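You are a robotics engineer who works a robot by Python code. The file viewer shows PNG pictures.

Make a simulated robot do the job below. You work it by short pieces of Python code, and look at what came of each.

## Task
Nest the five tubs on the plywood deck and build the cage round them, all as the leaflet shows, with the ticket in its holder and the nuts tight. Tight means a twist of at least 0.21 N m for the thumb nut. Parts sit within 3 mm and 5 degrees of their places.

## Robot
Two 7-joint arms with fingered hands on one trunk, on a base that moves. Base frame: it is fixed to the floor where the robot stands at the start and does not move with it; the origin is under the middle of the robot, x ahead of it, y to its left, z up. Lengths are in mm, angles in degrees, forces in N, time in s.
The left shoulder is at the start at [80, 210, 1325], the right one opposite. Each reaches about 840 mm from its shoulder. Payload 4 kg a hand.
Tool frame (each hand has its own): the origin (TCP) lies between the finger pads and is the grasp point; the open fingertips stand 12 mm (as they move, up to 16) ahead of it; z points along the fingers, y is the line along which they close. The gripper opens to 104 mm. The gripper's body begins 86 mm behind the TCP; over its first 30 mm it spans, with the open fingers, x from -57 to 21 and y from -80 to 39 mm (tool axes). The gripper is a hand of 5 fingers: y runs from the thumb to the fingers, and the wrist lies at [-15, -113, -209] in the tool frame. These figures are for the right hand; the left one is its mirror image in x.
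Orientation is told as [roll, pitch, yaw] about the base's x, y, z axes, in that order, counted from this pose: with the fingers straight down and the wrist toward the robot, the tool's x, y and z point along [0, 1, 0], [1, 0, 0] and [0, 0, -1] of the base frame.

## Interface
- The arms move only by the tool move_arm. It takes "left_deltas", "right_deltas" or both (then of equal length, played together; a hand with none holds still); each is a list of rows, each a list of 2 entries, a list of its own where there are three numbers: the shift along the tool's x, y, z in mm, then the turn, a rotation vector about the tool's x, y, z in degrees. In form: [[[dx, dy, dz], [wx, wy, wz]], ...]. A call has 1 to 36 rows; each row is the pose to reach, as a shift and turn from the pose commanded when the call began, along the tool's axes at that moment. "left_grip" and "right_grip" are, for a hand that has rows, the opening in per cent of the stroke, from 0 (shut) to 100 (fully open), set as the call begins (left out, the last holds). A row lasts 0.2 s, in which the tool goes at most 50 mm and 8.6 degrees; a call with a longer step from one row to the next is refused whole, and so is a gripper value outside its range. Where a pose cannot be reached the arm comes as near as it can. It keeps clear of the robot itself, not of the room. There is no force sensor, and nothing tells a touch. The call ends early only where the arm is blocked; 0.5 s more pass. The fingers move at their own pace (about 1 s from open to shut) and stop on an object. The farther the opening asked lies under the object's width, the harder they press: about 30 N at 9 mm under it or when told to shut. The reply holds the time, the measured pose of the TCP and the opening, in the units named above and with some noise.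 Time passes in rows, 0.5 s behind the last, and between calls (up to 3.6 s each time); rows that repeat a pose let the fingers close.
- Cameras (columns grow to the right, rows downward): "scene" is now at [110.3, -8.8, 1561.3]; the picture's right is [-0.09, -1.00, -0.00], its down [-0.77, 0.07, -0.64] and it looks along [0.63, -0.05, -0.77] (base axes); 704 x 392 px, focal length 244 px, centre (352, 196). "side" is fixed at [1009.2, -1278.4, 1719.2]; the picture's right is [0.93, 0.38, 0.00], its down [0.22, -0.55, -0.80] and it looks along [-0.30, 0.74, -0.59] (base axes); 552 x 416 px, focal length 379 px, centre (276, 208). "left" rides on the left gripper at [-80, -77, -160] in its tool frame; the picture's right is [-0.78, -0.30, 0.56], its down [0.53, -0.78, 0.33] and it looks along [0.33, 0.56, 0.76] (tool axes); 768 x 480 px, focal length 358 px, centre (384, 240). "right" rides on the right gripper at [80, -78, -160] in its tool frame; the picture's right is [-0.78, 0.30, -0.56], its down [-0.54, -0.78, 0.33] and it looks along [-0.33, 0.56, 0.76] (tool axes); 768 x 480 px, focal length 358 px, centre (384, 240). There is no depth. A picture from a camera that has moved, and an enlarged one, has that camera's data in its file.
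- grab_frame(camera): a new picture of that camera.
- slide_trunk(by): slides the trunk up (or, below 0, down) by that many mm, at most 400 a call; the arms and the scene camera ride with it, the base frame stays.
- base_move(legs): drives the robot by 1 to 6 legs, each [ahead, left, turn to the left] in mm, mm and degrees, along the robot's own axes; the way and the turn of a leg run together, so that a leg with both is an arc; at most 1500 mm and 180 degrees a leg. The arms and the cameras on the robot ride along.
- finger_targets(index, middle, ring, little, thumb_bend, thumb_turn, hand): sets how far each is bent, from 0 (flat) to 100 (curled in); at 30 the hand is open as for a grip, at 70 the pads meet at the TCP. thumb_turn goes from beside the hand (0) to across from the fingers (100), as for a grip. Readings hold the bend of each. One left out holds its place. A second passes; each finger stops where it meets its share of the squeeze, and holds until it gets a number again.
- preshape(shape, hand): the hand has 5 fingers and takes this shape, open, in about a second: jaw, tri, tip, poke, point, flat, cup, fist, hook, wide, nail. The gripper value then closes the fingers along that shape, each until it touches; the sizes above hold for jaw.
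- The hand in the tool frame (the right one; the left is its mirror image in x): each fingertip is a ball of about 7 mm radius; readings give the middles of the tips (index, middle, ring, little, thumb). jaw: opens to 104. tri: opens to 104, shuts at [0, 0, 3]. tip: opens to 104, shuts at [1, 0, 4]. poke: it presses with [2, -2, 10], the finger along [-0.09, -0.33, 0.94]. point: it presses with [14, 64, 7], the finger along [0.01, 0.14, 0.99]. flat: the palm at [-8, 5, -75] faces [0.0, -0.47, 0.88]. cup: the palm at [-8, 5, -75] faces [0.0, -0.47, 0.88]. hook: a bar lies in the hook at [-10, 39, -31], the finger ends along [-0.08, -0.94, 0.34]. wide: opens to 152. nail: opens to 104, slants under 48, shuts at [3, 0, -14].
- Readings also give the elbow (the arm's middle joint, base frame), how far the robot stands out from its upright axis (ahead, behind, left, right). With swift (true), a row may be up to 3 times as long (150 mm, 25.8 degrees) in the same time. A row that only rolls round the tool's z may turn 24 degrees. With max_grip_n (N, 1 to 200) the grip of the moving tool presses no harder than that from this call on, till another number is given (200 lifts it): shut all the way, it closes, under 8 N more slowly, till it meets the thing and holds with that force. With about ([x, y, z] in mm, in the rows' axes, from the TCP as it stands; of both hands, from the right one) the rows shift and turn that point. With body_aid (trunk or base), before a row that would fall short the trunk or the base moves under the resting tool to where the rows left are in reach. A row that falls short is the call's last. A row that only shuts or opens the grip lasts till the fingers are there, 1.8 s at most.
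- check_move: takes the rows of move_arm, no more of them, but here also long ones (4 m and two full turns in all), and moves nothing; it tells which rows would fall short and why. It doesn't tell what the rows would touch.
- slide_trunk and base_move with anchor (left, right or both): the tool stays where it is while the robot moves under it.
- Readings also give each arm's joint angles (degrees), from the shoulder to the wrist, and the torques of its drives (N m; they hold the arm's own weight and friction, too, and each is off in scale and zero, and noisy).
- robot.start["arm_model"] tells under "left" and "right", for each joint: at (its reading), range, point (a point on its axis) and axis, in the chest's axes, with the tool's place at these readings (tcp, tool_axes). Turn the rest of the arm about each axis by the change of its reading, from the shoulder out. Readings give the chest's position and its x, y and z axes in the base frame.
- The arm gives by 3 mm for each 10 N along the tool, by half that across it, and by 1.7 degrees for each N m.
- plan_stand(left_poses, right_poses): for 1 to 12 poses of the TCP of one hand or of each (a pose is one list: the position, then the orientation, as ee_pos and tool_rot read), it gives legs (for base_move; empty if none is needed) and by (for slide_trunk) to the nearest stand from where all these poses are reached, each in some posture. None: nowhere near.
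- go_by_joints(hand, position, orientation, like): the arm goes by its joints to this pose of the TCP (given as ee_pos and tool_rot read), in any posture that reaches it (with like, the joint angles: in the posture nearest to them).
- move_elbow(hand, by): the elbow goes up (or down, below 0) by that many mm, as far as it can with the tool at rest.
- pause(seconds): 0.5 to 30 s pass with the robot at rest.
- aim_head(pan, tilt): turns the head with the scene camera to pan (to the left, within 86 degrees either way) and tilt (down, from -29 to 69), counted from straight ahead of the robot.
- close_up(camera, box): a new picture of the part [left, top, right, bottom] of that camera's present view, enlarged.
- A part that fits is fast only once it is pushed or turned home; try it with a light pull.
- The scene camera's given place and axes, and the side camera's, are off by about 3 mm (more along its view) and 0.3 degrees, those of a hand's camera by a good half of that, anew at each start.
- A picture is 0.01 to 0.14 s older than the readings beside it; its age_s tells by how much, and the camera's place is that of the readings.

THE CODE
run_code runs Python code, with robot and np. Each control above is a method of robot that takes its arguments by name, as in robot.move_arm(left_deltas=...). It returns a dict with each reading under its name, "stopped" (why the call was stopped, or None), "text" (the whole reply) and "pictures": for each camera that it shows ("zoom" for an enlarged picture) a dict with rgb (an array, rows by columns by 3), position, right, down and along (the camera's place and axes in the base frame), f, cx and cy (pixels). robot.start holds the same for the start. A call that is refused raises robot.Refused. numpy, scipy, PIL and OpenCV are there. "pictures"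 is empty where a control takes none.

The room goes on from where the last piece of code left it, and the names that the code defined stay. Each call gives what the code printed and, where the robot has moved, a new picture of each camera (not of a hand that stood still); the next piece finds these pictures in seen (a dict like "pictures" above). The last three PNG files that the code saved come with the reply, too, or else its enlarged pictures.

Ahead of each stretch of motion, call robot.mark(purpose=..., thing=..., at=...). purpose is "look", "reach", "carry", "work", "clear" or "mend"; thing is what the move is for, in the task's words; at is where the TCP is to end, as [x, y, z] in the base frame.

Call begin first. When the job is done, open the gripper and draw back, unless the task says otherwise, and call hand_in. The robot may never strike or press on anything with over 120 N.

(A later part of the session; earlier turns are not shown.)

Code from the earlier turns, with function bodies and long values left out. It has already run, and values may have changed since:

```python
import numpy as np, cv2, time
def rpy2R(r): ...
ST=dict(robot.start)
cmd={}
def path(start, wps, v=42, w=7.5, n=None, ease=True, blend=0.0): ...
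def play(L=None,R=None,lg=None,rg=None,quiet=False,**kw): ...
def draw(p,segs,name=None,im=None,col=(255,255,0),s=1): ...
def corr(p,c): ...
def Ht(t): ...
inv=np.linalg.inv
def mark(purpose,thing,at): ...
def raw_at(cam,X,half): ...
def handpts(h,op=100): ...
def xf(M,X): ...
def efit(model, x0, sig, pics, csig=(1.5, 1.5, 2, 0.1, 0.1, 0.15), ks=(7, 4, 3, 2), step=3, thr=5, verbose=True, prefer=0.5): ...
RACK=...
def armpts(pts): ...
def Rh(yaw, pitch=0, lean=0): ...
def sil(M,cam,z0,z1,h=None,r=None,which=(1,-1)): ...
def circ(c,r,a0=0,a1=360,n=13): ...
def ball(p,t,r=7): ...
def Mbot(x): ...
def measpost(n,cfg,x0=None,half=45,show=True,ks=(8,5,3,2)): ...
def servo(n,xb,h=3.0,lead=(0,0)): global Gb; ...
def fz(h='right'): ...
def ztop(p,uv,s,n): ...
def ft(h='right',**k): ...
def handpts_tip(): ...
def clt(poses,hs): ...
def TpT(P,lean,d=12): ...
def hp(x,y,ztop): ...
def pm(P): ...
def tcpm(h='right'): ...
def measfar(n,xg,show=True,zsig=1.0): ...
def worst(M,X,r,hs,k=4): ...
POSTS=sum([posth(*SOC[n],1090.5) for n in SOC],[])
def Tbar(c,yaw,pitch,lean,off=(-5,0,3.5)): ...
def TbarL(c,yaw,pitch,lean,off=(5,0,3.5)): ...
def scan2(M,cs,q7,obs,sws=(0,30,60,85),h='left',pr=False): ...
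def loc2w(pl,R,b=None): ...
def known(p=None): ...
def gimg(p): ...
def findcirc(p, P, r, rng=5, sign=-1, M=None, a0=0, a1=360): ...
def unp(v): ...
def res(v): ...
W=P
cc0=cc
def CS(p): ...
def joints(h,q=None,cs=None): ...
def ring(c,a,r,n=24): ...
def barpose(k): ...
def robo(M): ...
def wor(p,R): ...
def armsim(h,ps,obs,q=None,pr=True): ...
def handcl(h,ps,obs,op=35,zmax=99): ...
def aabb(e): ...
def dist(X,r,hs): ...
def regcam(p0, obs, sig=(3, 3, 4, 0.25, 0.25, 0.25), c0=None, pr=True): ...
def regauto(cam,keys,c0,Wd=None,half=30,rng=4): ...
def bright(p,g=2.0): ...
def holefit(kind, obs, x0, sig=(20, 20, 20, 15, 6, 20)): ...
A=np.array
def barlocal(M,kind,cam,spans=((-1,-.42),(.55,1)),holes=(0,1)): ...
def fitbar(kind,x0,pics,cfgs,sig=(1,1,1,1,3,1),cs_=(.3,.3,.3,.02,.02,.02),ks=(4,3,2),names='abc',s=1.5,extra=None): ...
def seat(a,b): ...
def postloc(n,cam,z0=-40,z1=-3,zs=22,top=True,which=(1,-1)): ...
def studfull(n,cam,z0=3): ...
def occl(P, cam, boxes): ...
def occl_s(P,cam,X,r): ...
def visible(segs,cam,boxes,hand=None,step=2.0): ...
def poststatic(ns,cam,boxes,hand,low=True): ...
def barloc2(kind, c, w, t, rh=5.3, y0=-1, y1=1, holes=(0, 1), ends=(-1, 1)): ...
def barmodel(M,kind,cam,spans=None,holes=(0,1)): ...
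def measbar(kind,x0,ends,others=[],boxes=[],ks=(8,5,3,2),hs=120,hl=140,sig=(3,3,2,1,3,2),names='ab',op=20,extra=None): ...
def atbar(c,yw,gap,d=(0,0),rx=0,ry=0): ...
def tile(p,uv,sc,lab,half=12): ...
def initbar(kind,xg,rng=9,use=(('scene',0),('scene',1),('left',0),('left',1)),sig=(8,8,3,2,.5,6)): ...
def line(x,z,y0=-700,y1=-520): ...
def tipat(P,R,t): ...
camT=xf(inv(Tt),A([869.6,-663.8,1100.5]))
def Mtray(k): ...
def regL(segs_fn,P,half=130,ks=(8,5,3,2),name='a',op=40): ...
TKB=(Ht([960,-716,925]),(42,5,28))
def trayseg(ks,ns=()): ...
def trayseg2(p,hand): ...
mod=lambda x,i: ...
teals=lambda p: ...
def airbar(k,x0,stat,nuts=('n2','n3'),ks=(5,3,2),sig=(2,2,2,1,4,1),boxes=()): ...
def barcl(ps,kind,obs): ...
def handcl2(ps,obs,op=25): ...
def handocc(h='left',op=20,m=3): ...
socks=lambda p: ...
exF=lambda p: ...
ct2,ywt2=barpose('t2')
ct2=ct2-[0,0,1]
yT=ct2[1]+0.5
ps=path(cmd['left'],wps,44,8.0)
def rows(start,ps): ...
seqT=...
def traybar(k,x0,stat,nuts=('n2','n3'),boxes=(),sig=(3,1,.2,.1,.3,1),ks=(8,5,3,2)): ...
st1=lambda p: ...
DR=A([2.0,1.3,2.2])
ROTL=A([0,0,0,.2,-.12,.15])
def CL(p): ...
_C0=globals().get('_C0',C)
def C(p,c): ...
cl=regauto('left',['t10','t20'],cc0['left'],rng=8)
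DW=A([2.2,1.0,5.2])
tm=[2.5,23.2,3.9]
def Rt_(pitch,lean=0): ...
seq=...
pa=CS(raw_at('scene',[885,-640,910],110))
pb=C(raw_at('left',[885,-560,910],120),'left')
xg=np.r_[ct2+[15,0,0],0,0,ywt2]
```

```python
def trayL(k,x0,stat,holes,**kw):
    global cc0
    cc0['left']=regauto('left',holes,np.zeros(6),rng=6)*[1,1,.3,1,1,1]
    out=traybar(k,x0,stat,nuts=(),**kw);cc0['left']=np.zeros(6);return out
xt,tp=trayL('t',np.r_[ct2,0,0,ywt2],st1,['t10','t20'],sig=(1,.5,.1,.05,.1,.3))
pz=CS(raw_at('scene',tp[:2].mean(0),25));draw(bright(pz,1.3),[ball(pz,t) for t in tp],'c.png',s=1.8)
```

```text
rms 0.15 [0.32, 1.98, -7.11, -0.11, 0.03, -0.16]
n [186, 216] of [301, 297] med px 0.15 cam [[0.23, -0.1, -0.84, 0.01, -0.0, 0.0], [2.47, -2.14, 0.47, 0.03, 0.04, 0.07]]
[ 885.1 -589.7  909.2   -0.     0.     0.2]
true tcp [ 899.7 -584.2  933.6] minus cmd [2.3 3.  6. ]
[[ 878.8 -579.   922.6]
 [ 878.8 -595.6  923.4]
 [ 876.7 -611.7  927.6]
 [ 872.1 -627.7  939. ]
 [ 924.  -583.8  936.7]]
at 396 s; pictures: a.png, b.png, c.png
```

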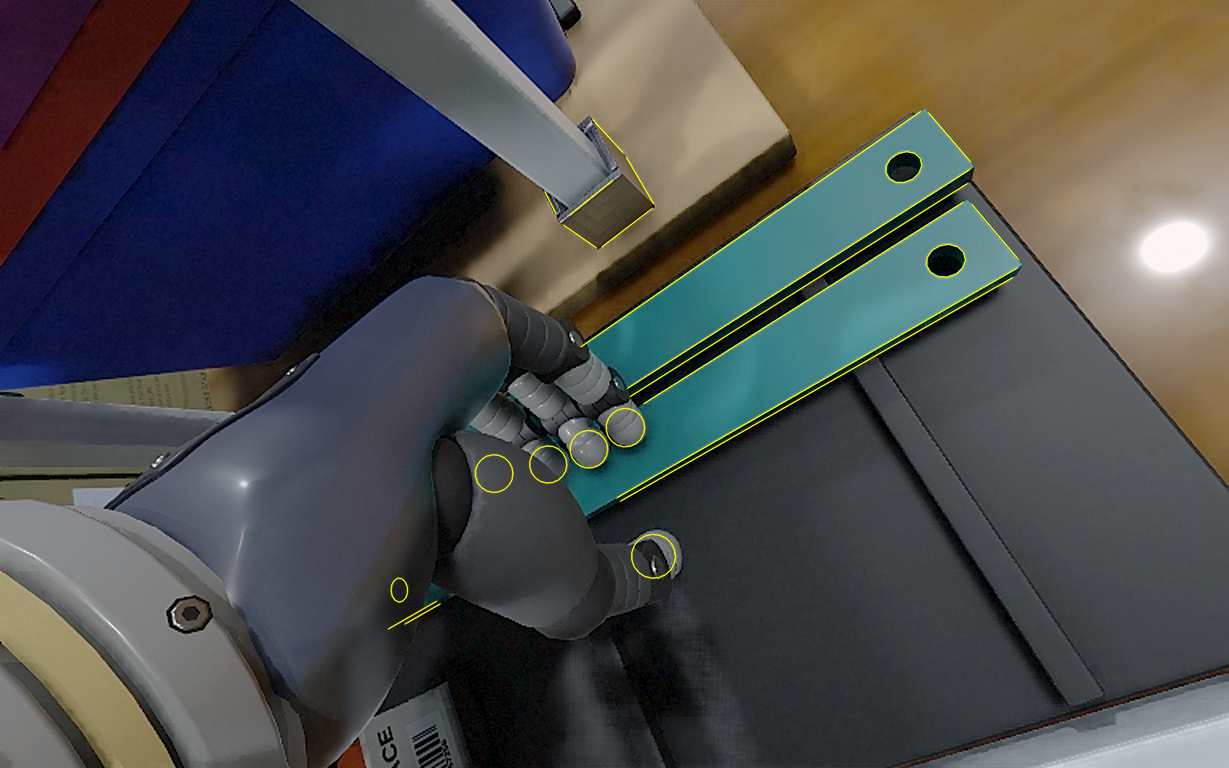

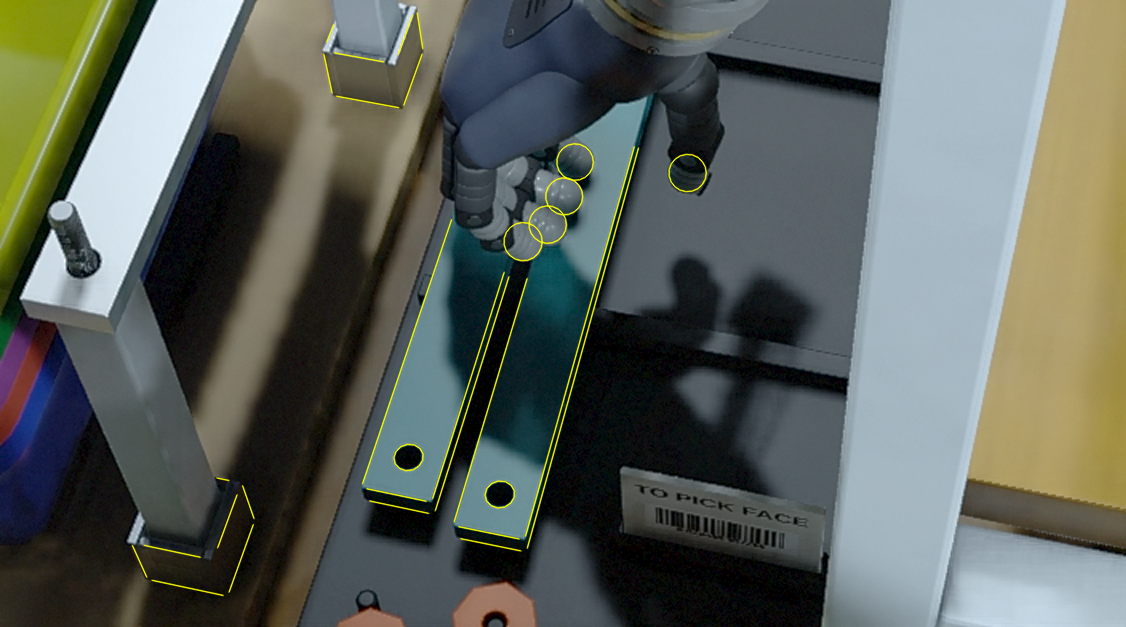

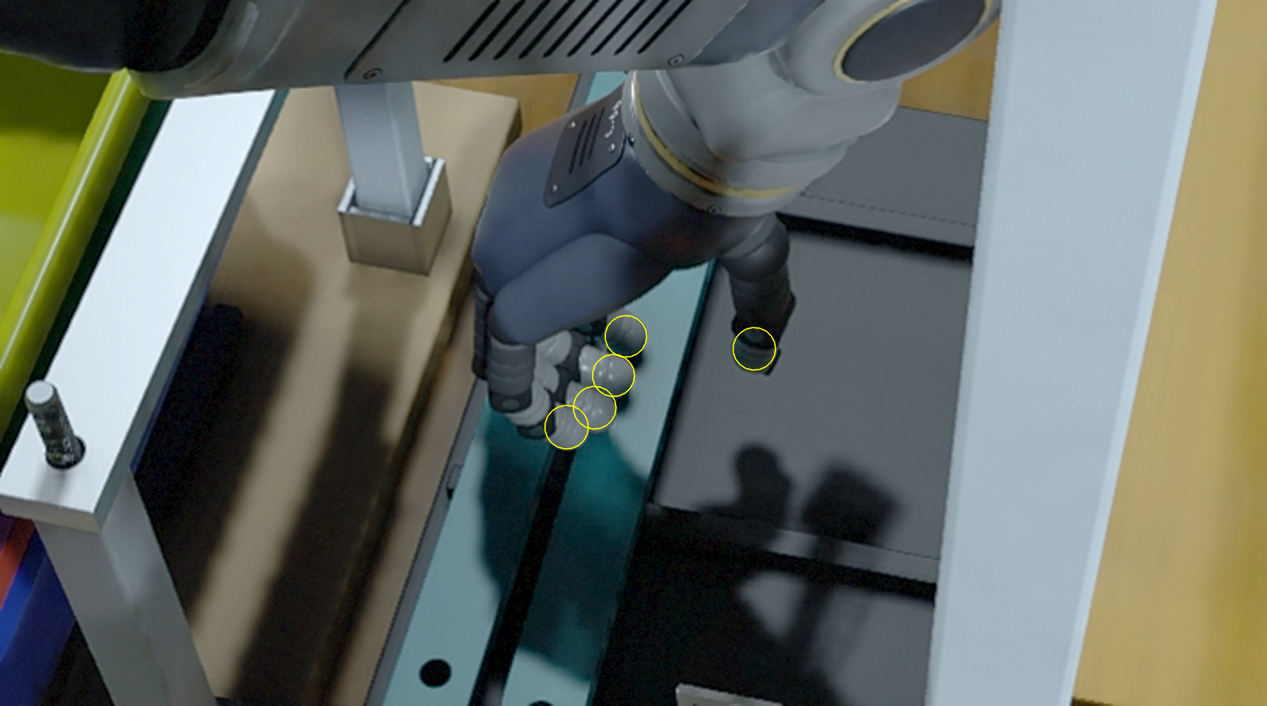

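```python
DW=A([2.3,2.5,5.6])
mark('work','teal bar',tipat([883.5,yT,916.5],Rt_(15),tm)[0])
seq=[tipat([x_,yT,z_],Rt_(pi),tm) for x_,z_,pi in((870,925,15),(868,921,15),(868,916.8,15),(872,916.5,15),(878,916.3,15),(882.5,916,15))]
play(L=seq);print(fz('left'),ST['left_fingertips'])
pa=CS(raw_at('scene',[885,-640,910],110));pb=C(raw_at('left',[885,-560,910],120),'left')
xg=np.r_[ct2+[15,0,0],0,0,ywt2]
for p_,n in((pa,'b'),(pb,'a')): draw(bright(p_,1.3),barmodel(Mbot(xg),'t',p_)+barmodel(Mtray('t1'),'t',p_),n+'.png',s=1.6)
```

```text
left pos [896.2, -587.0, 928.1] rot [-0.5, 14.3, -178.6] w 32.3 | cmd [ 901.5 -588.7  920.2] [   0.    15.  -178.8] q [22.4, 66.3, -111.1, 50.1, 67.1, -76.2, 141.7] elbow [758.9, -776.0, 1308.8]
 tq [-2.06, 7.68, 1.6, 2.13, 0.7, 1.25, -0.14] defl [-5.3, 1.7, 7.9] [[-6.8, 26.6, 4.6], [11.1, 19.0, 2.7], [27.1, 24.4, 1.1], [42.8, 26.2, -12.9], [0.2, -24.3, 3.3]]
at 397 s; pictures: scene, left, side, b.png, a.png
```

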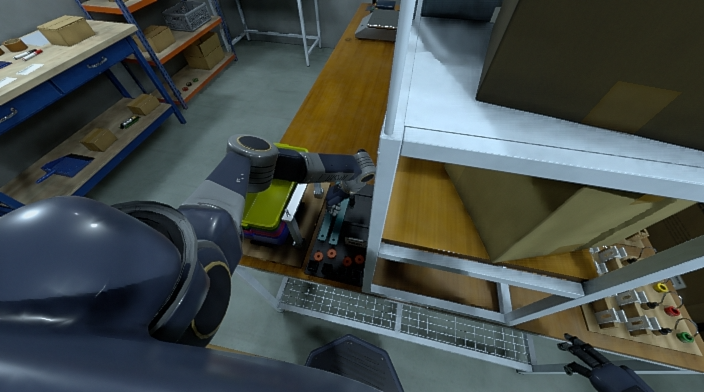

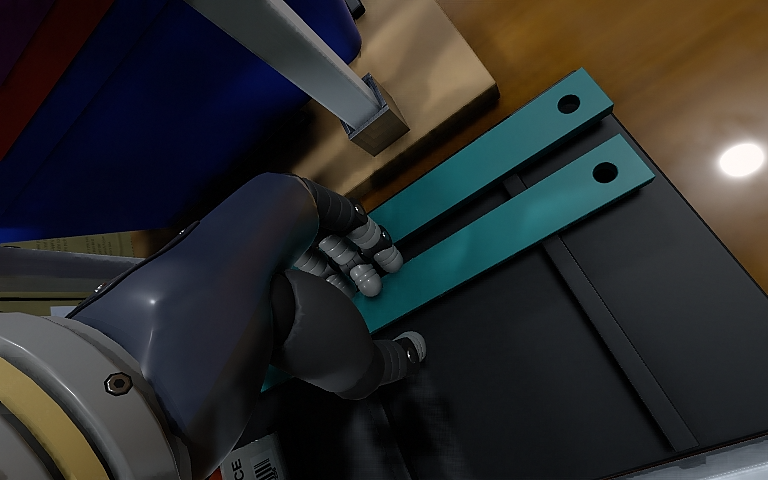

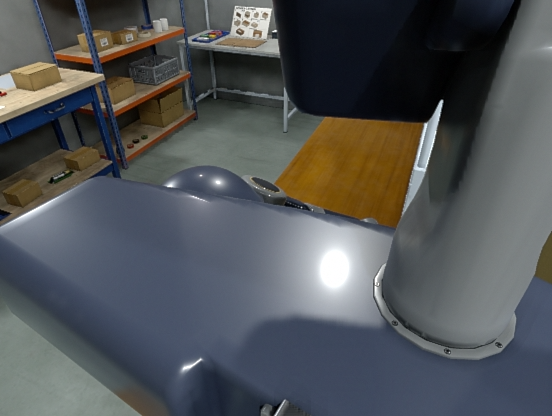

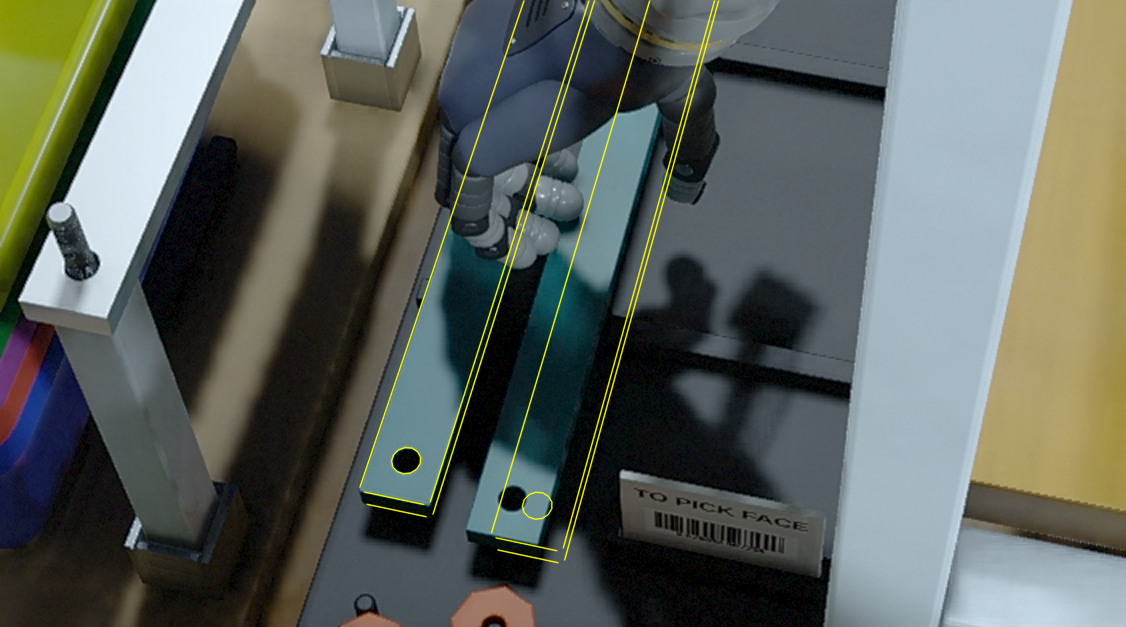

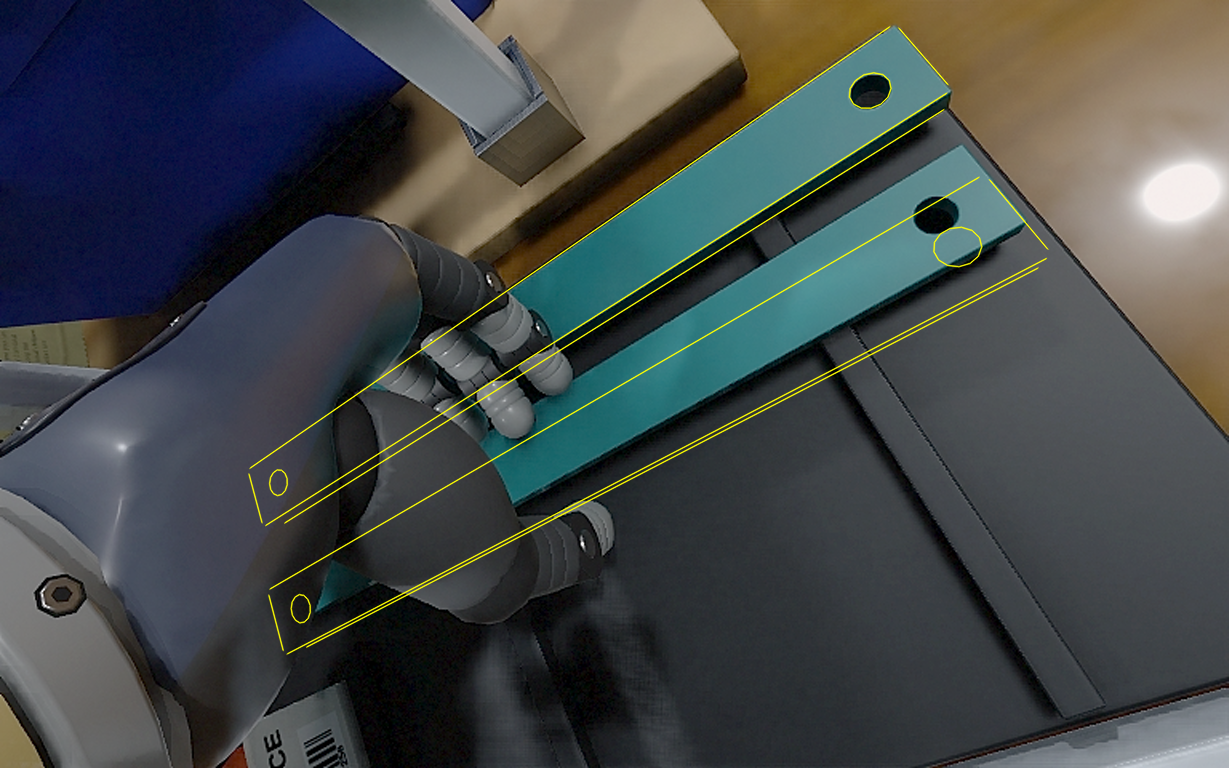

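```python
xt,tp=trayL('t',np.r_[ct2+[5.7,0,0],0,0,ywt2],st1,['t10'],sig=(1,.5,.1,.05,.1,.3))
xs=xt[0]-13;print('side',xs)
mark('work','teal bar',tipat([880.5,yT,906.8],Rt_(10.5),tm)[0])
seq=[tipat([x_,yT,z_],Rt_(pi),tm) for x_,z_,pi in((878,924,15),(xs-7,923.5,13),(xs-7,918.5,12),(xs-6.3,916.3,12),(874.5,914.3,12),(877.8,910.8,11),(880.5,906.8,10.5))]
play(L=seq);print(fz('left'),ST['left_fingertips'])
pa=CS(raw_at('scene',[885,-640,910],110));pb=C(raw_at('left',[885,-560,910],120),'left')
xg=np.r_[ct2+[15,0,0],0,0,ywt2]
for p_,n in((pa,'b'),(pb,'a')): draw(bright(p_,1.3),barmodel(Mbot(xg),'t',p_)+barmodel(Mtray('t1'),'t',p_),n+'.png',s=1.6)
```

```text
rms 0.00 [-0.18, -0.27, -0.02, 0.01, -0.0, -0.0]
n [168, 216] of [297, 284] med px 0.13 cam [[0.02, -0.16, -0.85, 0.01, -0.01, -0.01], [-0.12, 0.15, -0.69, 0.02, -0.02, 0.06]]
[ 890.7 -589.   909.2   -0.     0.    -0.1]
true tcp [ 898.1 -583.7  929.6] minus cmd [-3.4  5.   9.5]
[[ 873.3 -577.4  918.7]
 [ 880.7 -595.2  922.2]
 [ 875.5 -611.3  922.3]
 [ 870.7 -627.3  935.3]
 [ 922.5 -583.2  932.4]]
side 877.6677747401388
left pos [895.2, -588.1, 920.8] rot [-0.3, 9.1, -178.5] w 34.6 | cmd [ 900.2 -588.7  909.3] [   0.    10.5 -178.8] q [17.1, 65.4, -112.7, 44.9, 67.0, -78.1, 142.9] elbow [787.2, -771.2, 1307.4]
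 tq [-1.11, 5.88, 1.3, 1.72, 0.83, 1.85, -0.08] defl [-5.0, 0.6, 11.5] [[-6.3, 23.8, 3.9], [11.2, 23.8, 3.5], [26.3, 23.7, 0.4], [42.8, 26.2, -12.9], [0.2, -24.3, 3.3]]
at 399 s; pictures: scene, left, side, b.png, a.png
```

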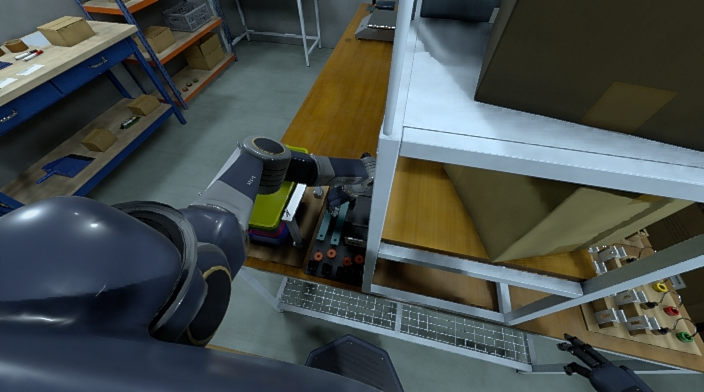

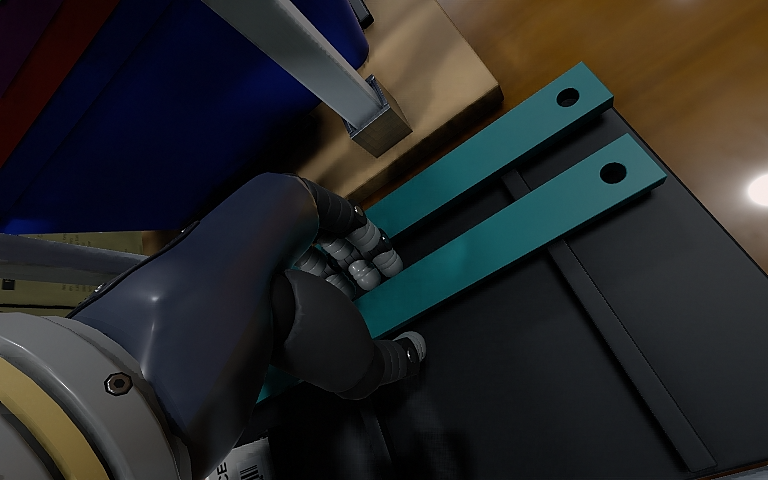

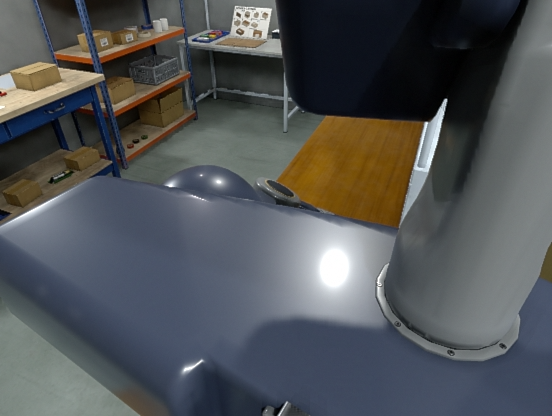

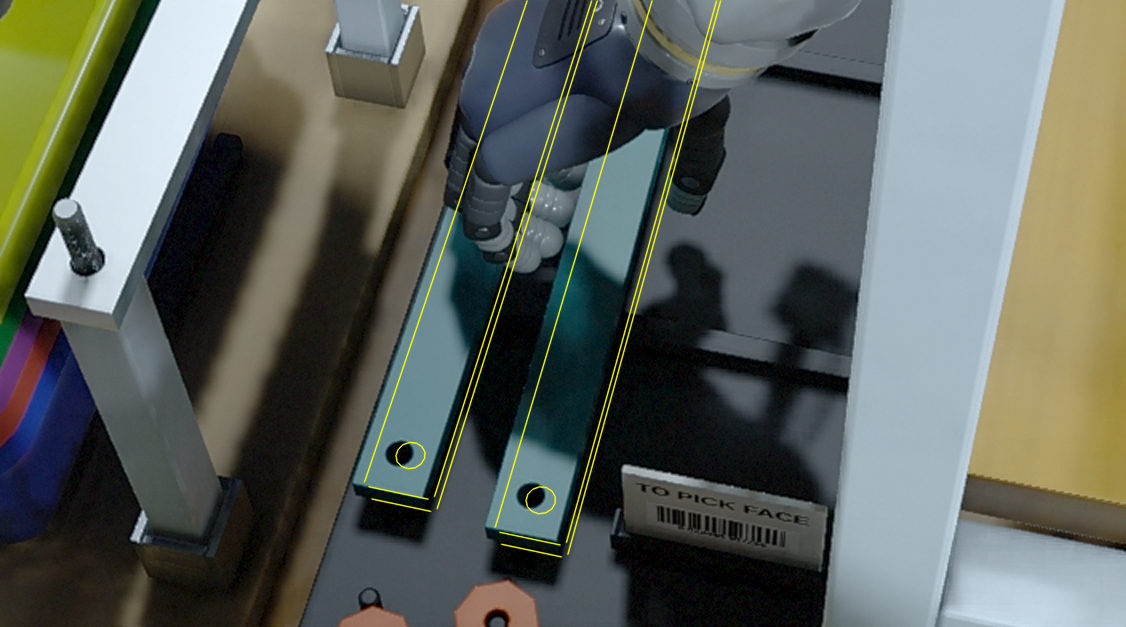

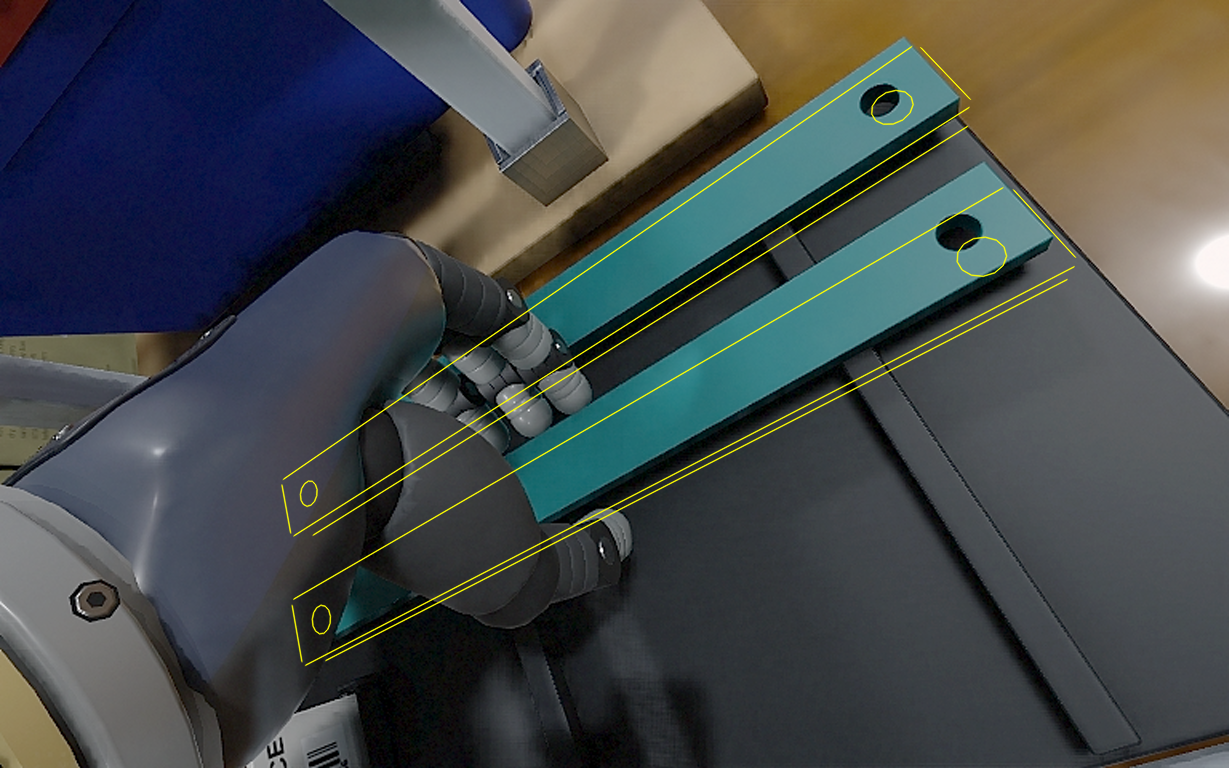

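```python
def tray2(xa,xb_):
    pa=CS(raw_at('scene',[860,-640,910],110));p_=C(raw_at('left',[870,-580,910],170),'left');hand=handocc(op=30)
    pts,ax=joints('left');Aa,ra=armpts(pts+DW);hs=(np.vstack([hand[0],Aa,xf(wor(*cmd['left']),A([[-80,-77,-160.]]))]),np.r_[hand[1],ra,28]);hh=[hs,hand];pics=[pa,p_]
    xs_=[x for x in(xa,xb_) if x is not None]
    Mk=lambda v:Mbot(np.r_[v[0],v[1],909.2,0,0,v[2]])
    loc=[[[xf(inv(Mk(v)),S) for S in visible(barmodel(Mk(v),'t',pp_),pp_,[TKB],h_)] for v in xs_] for pp_,h_ in zip(pics,hh)]
    ex=[visible(socks(pp_)+sil(Ht([*W['FL'][:2],1090.5]),pp_,-145,-20)+([circ(W[n],4.4,0,360,12) for n in('n0','n1')] if i==0 else []),pp_,[TKB],h_) for i,(pp_,h_) in enumerate(zip(pics,hh))]
    mod=lambda x,i:sum([[xf(Mk(x[3*k:3*k+3]),S) for S in loc[i][k]] for k in range(len(xs_))],[])+ex[i]
    x,pp,sd=efit(mod,np.concatenate(xs_),[2,1,.7]*len(xs_),pics,csig=[(1.5,1.5,1.5,.05,.05,.1),(2,2,2,.15,.15,.15)],ks=(8,5,3,2),step=4);print(x.round(2))
    q=pp[1];Rt=rpy2R(ST['left_tool_rot']);P_=q['position']-Rt@camT;print('true tcp',P_.round(1),'minus cmd',(P_-cmd['left'][0]).round(1))
    tp=np.array(ST['left_fingertips'])@Rt.T+P_;print(tp.round(1))
    draw(bright(q,1.3),mod(x,1)+[ball(q,t) for t in tp],'a.png',s=1.6);draw(bright(pp[0],1.3),mod(x,0)+[ball(pp[0],t) for t in tp],'b.png',s=1.6);return x,tp
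xx,tp=tray2([896.3,-589,0.2],[848,-583,-.8])
```

```text
n [177, 252] of [302, 316] med px 0.16 cam [[0.1, -0.18, -0.19, 0.01, -0.01, -0.04], [1.63, -0.31, -0.68, -0.08, 0.06, -0.03]]
[ 894.6 -588.4    0.6  847.  -582.5   -0.5]
true tcp [ 898.  -584.5  922.7] minus cmd [-2.2  4.2 13.5]
[[ 875.  -578.8  915.2]
 [ 875.4 -596.3  915.5]
 [ 875.4 -611.4  918.5]
 [ 871.3 -628.1  931.1]
 [ 922.6 -584.   923.3]]
at 399 s; pictures: a.png, b.png
```

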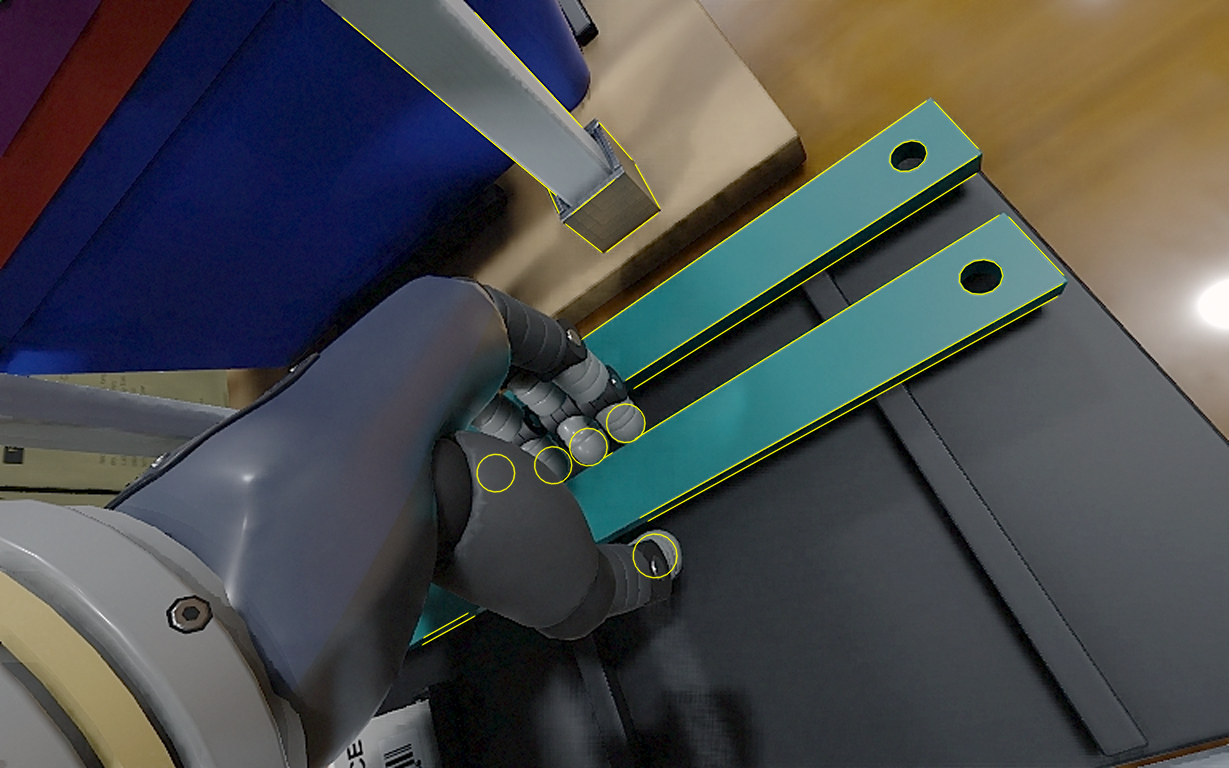

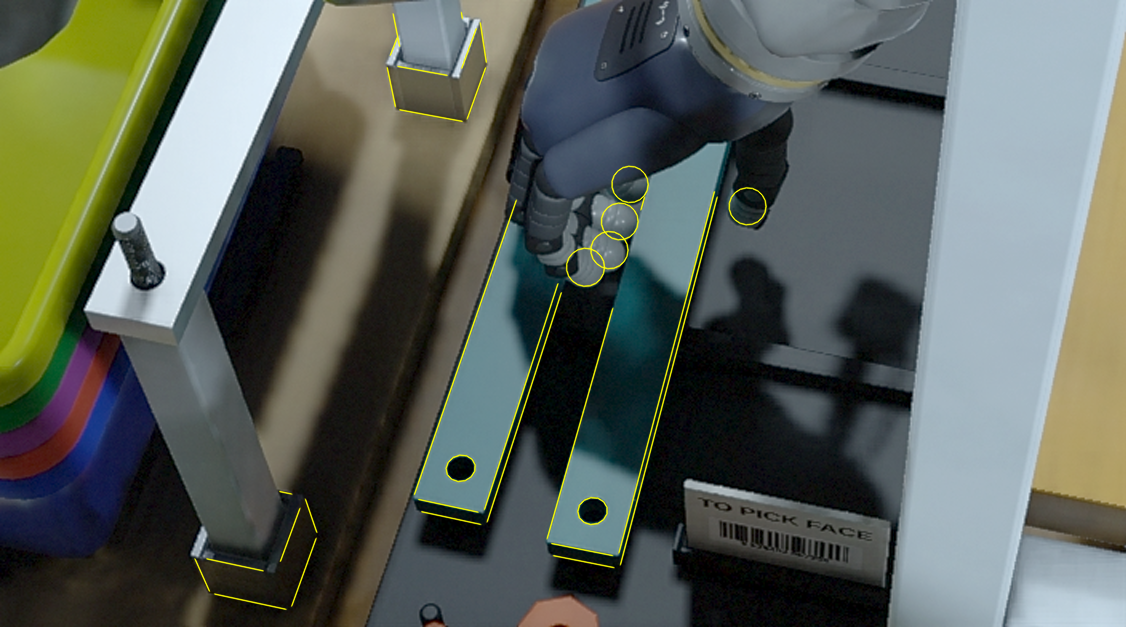

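```python
import inspect
print(ST['left_ee_pos'],ST['left_tool_rot'],ST['left_fingertips'],ST['left_bend'],fz('left'),ywt2,yT,tm,DW)
x_,tp_=tray2(xx[:3],xx[3:6])
print(xx)
```

```text
[895.2, -588.1, 920.8] [-0.3, 9.1, -178.5] [[-6.3, 23.8, 3.9], [11.2, 23.8, 3.5], [26.3, 23.7, 0.4], [42.8, 26.2, -12.9], [0.2, -24.3, 3.3]] [57.0, 57.0, 58.0, 58.0, 57.0, 100.0]  tq [-1.11, 5.88, 1.3, 1.72, 0.83, 1.85, -0.08] defl [-5.0, 0.6, 11.5] -0.2535161326659878 -589.1643142048549 [2.5, 23.2, 3.9] [2.3 2.5 5.6]
n [173, 252] of [302, 316] med px 0.15 cam [[0.07, -0.22, -0.12, 0.02, -0.01, -0.04], [1.6, -0.36, -0.72, -0.09, 0.06, -0.04]]
[ 894.6 -588.4    0.6  846.9 -582.5   -0.4]
true tcp [ 898.  -584.5  922.8] minus cmd [-2.2  4.2 13.5]
[[ 875.  -578.8  915.2]
 [ 875.4 -596.2  915.5]
 [ 875.4 -611.4  918.5]
 [ 871.3 -628.1  931.2]
 [ 922.5 -584.   923.4]]
[ 894.6 -588.4    0.6  847.  -582.5   -0.4]
at 399 s; pictures: a.png, b.png
```

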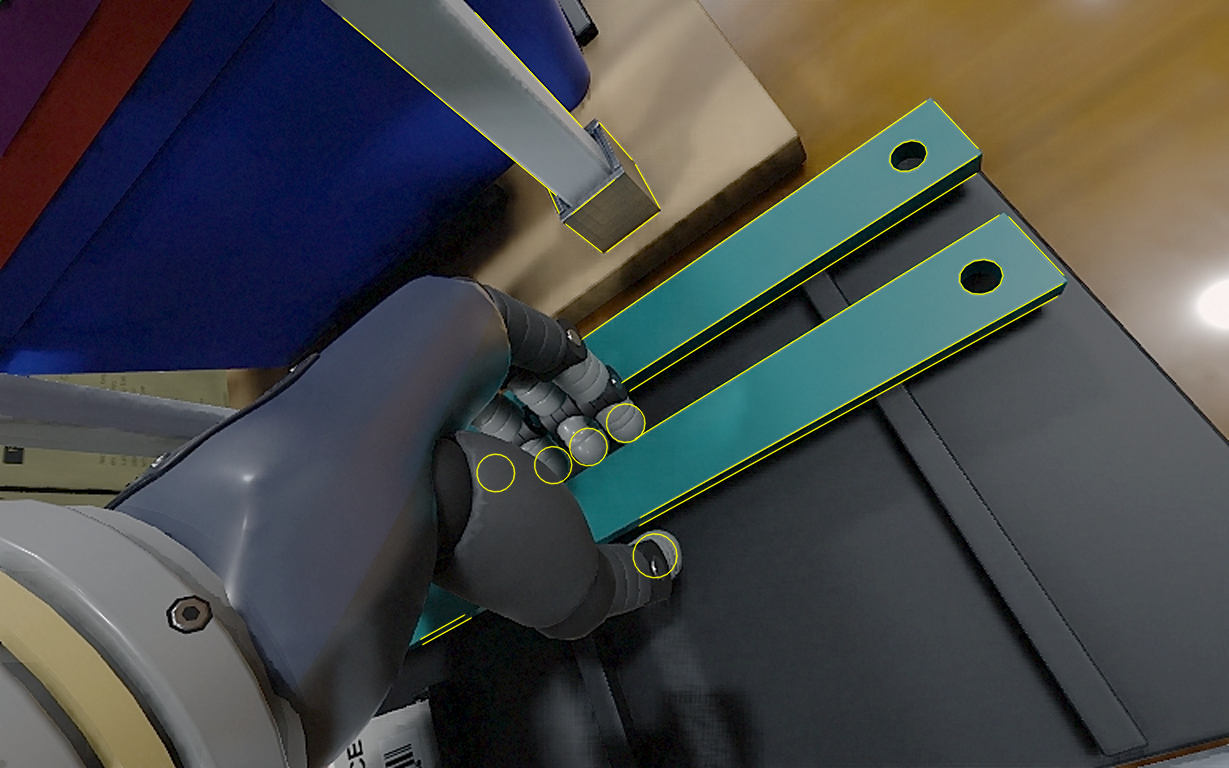

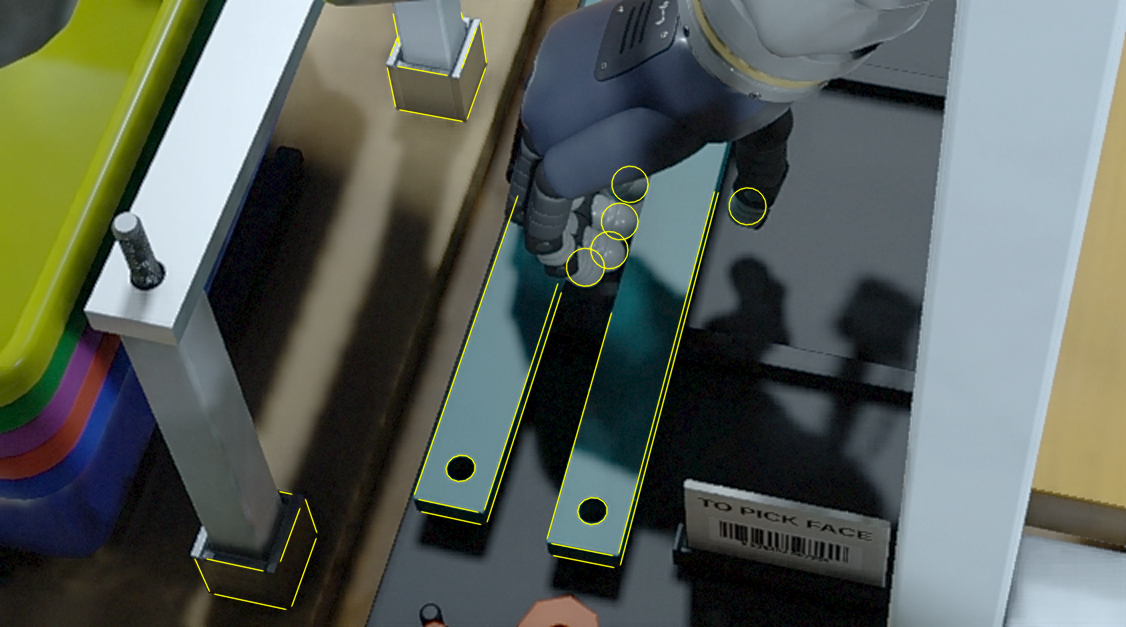

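```python
print(RACK)
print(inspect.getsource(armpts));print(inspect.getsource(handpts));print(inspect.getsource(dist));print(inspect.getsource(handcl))
for pt in (10.5,8,6,4,2,0):
    ps=path(cmd['left'],[tipat([873.2,yT,916],Rt_(10.5),tm),tipat([873.2,yT,907],Rt_(pt),tm)],v=5,w=2)
    print(pt,end=' ');armsim('left',ps,RACK);print('  hand',handcl(ps[-1:],RACK),handcl(ps[-1:],POSTS))
```

```text
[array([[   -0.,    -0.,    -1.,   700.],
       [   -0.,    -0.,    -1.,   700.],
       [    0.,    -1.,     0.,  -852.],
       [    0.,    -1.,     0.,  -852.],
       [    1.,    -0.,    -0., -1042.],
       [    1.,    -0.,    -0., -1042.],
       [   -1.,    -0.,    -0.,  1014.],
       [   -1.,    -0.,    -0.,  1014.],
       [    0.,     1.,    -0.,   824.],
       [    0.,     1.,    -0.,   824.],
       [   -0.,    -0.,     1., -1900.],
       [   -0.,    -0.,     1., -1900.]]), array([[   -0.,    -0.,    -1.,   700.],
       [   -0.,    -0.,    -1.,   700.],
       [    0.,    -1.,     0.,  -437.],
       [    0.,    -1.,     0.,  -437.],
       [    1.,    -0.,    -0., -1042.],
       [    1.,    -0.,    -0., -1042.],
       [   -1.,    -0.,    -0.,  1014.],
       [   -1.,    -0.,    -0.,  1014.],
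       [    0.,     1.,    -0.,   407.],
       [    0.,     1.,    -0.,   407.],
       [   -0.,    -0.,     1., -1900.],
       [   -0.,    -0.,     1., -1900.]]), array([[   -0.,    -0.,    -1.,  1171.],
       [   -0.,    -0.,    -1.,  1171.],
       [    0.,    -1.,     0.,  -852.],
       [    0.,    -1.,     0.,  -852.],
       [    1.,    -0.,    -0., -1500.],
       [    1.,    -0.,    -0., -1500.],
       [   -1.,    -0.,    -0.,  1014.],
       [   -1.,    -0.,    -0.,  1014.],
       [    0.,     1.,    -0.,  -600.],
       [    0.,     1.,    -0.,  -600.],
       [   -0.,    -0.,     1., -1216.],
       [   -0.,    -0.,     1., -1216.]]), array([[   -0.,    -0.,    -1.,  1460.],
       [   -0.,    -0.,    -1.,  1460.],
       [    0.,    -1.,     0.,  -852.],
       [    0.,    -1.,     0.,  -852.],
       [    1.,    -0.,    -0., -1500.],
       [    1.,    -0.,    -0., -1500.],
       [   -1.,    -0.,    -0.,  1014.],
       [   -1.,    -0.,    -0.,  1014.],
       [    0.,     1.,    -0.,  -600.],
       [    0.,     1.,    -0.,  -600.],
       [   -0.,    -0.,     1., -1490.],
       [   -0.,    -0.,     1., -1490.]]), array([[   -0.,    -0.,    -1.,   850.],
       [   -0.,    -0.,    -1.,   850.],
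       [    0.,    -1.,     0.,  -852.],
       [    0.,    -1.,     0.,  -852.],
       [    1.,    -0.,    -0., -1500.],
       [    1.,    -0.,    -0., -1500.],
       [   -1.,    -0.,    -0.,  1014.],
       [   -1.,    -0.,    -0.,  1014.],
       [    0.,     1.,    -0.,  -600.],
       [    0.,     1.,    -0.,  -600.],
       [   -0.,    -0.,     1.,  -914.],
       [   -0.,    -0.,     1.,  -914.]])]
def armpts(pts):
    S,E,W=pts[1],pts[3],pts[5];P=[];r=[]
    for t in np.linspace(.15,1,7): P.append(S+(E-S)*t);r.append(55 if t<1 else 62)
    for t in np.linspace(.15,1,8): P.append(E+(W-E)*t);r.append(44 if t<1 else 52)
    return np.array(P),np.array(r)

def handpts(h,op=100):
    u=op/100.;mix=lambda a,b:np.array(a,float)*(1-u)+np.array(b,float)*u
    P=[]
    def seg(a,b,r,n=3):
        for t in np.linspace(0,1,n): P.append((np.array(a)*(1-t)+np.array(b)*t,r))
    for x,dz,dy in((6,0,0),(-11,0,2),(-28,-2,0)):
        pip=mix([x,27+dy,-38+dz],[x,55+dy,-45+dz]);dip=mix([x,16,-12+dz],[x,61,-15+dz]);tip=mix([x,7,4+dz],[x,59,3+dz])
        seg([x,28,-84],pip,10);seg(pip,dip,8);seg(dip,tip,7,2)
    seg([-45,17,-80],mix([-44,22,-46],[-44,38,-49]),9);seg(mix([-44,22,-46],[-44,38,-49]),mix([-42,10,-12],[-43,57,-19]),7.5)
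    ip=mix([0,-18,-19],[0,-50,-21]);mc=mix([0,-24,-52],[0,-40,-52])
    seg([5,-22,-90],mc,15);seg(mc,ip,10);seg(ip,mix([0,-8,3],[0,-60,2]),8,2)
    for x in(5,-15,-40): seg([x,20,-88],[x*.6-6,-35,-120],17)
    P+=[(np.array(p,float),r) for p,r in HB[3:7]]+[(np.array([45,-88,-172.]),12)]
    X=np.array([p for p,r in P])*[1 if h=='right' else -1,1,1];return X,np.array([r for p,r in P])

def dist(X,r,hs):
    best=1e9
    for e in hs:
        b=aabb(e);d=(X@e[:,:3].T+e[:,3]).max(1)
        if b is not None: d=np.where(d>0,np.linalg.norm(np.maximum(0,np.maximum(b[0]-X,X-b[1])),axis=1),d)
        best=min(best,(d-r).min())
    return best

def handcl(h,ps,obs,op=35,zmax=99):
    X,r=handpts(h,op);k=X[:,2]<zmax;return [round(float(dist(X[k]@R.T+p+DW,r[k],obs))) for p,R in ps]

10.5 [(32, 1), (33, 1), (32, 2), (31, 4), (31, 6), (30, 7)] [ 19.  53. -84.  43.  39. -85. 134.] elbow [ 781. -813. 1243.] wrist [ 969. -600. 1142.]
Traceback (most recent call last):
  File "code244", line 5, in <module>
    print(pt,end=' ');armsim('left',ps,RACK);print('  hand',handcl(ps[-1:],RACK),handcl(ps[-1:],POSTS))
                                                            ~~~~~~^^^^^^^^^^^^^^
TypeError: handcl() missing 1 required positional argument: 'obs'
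at 399 s; pictures: none, as the robot has not moved
```

```python
for pt in (10.5,8,6,4,2,0):
    ps=path(cmd['left'],[tipat([873.2,yT,916],Rt_(10.5),tm),tipat([873.2,yT,907],Rt_(pt),tm)],v=5,w=2)
    print(pt,end=' ');armsim('left',ps,RACK);print('  hand',handcl('left',ps[-1:],RACK),handcl('left',ps[-1:],POSTS))
pts,ax=joints('left');print((pts+DW).round(),ax.round(2))
p=CS(raw_at('scene',[960,-620,1150],200));pa=draw(p,[ball(p,(pts+DW)[5],32),ball(p,(pts+DW)[5],47)],'a.png',s=1.6)
```

```text
10.5 [(32, 1), (33, 1), (32, 2), (31, 4), (31, 6), (30, 7)] [ 19.  53. -84.  43.  39. -85. 134.] elbow [ 781. -813. 1243.] wrist [ 969. -600. 1142.]
  hand [6] [49]
8 [(32, 1), (33, 2), (32, 2), (31, 1), (30, 1), (29, 2)] [ 17.  53. -85.  41.  39. -86. 135.] elbow [ 791. -809. 1244.] wrist [ 979. -599. 1137.]
  hand [1] [50]
6 [(32, 1), (33, 2), (32, 2), (30, -1), (29, -1), (29, -1)] [ 15.  53. -85.  39.  38. -86. 136.] elbow [ 799. -807. 1245.] wrist [ 987. -599. 1133.]
  hand [-1] [52]
4 [(32, 1), (33, 2), (32, 2), (30, -1), (29, -3), (28, -2), (27, -1)] [ 12.  53. -82.  36.  35. -88. 135.] elbow [ 809. -808. 1242.] wrist [ 995. -599. 1129.]
  hand [-2] [53]
2 [(32, 1), (33, 2), (32, 2), (30, -2), (29, -4), (28, -4), (27, -1), (27, 1)] [ 10.  52. -80.  34.  33. -88. 135.] elbow [ 819. -810. 1239.] wrist [1003. -599. 1125.]
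  hand [0] [54]
0 [(32, 1), (33, 2), (32, 2), (30, -2), (29, -4), (27, -5), (27, -2), (26, 2), (26, 4)] [  7.  52. -77.  31.  30. -89. 135.] elbow [ 830. -810. 1237.] wrist [1010. -599. 1120.]
  hand [3] [56]
[[  841. -1042.  1501.]
 [  841. -1042.  1431.]
 [  831.  -961.  1394.]
 [  788.  -770.  1314.]
 [  858.  -725.  1263.]
 [  976.  -600.  1153.]
 [  944.  -601.  1091.]] [[ 0.  -0.   1. ]
 [ 1.   0.1  0. ]
 [ 0.1 -0.9  0.4]
 [-0.3 -0.4 -0.8]
 [-0.6 -0.6  0.5]
 [ 0.6 -0.8 -0.3]
 [ 0.5  0.   0.9]]
at 399 s; pictures: a.png
```

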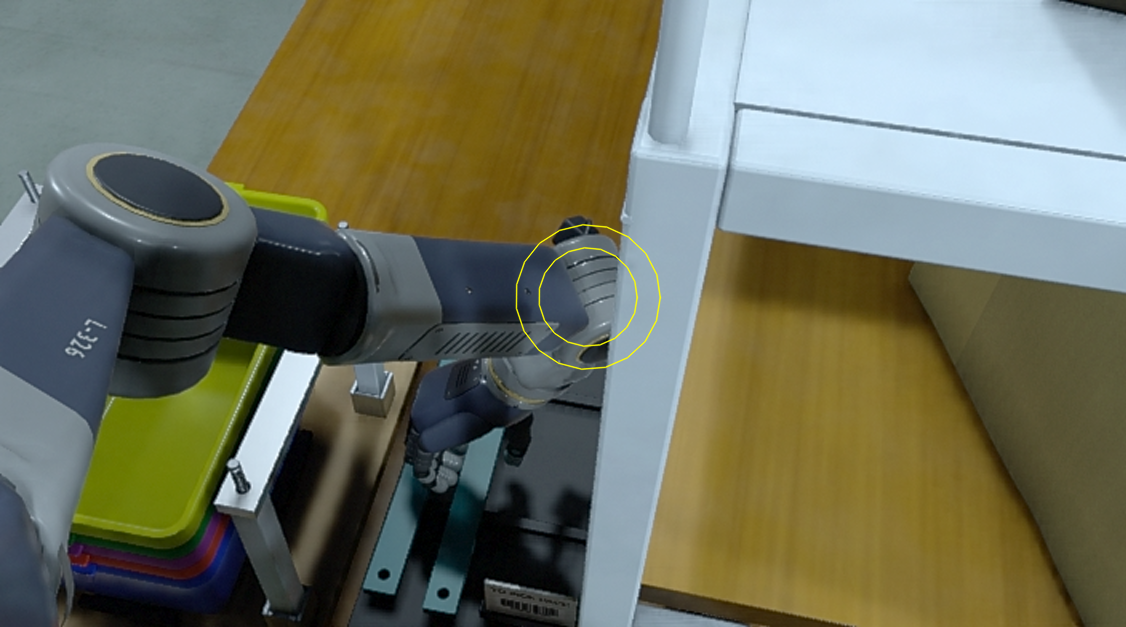

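```python
pg=tipat([872.9,yT,907.8],Rt_(6),tm)
mark('reach','teal bar',pg[0])
ps=path(cmd['left'],[tipat([872.7,yT,917.5],Rt_(9.5),tm)],n=3,ease=False);ps+=[ps[-1]]
r=play(L=ps);print(fz('left'))
x_,tp_=tray2(xx[:3],xx[3:6])
```

```text
left pos [891.5, -588.8, 922.9] rot [0.0, 9.5, -178.7] w 33.8 | cmd [ 892.6 -588.7  919.6] [   0.     9.5 -178.8] q [19.0, 65.9, -113.0, 47.4, 66.6, -78.4, 143.2] elbow [776.7, -771.4, 1311.8]
 tq [0.19, 13.67, 1.81, 1.31, -0.39, -0.51, -0.03] defl [-1.1, -0.1, 3.3]
n [181, 262] of [299, 351] med px 0.15 cam [[0.21, -0.22, -0.59, 0.02, -0.01, -0.05], [1.5, -0.79, -1.78, -0.01, 0.09, -0.1]]
[ 894.6 -588.2    0.6  842.2 -582.7   -2.7]
true tcp [ 893.6 -585.8  925.2] minus cmd [1.  2.9 5.6]
[[ 870.7 -580.   917.4]
 [ 868.6 -598.1  916.2]
 [ 870.9 -612.6  920.9]
 [ 866.6 -629.2  933.6]
 [ 918.1 -585.5  925.9]]
at 400 s; pictures: scene, left, side, a.png, b.png
```

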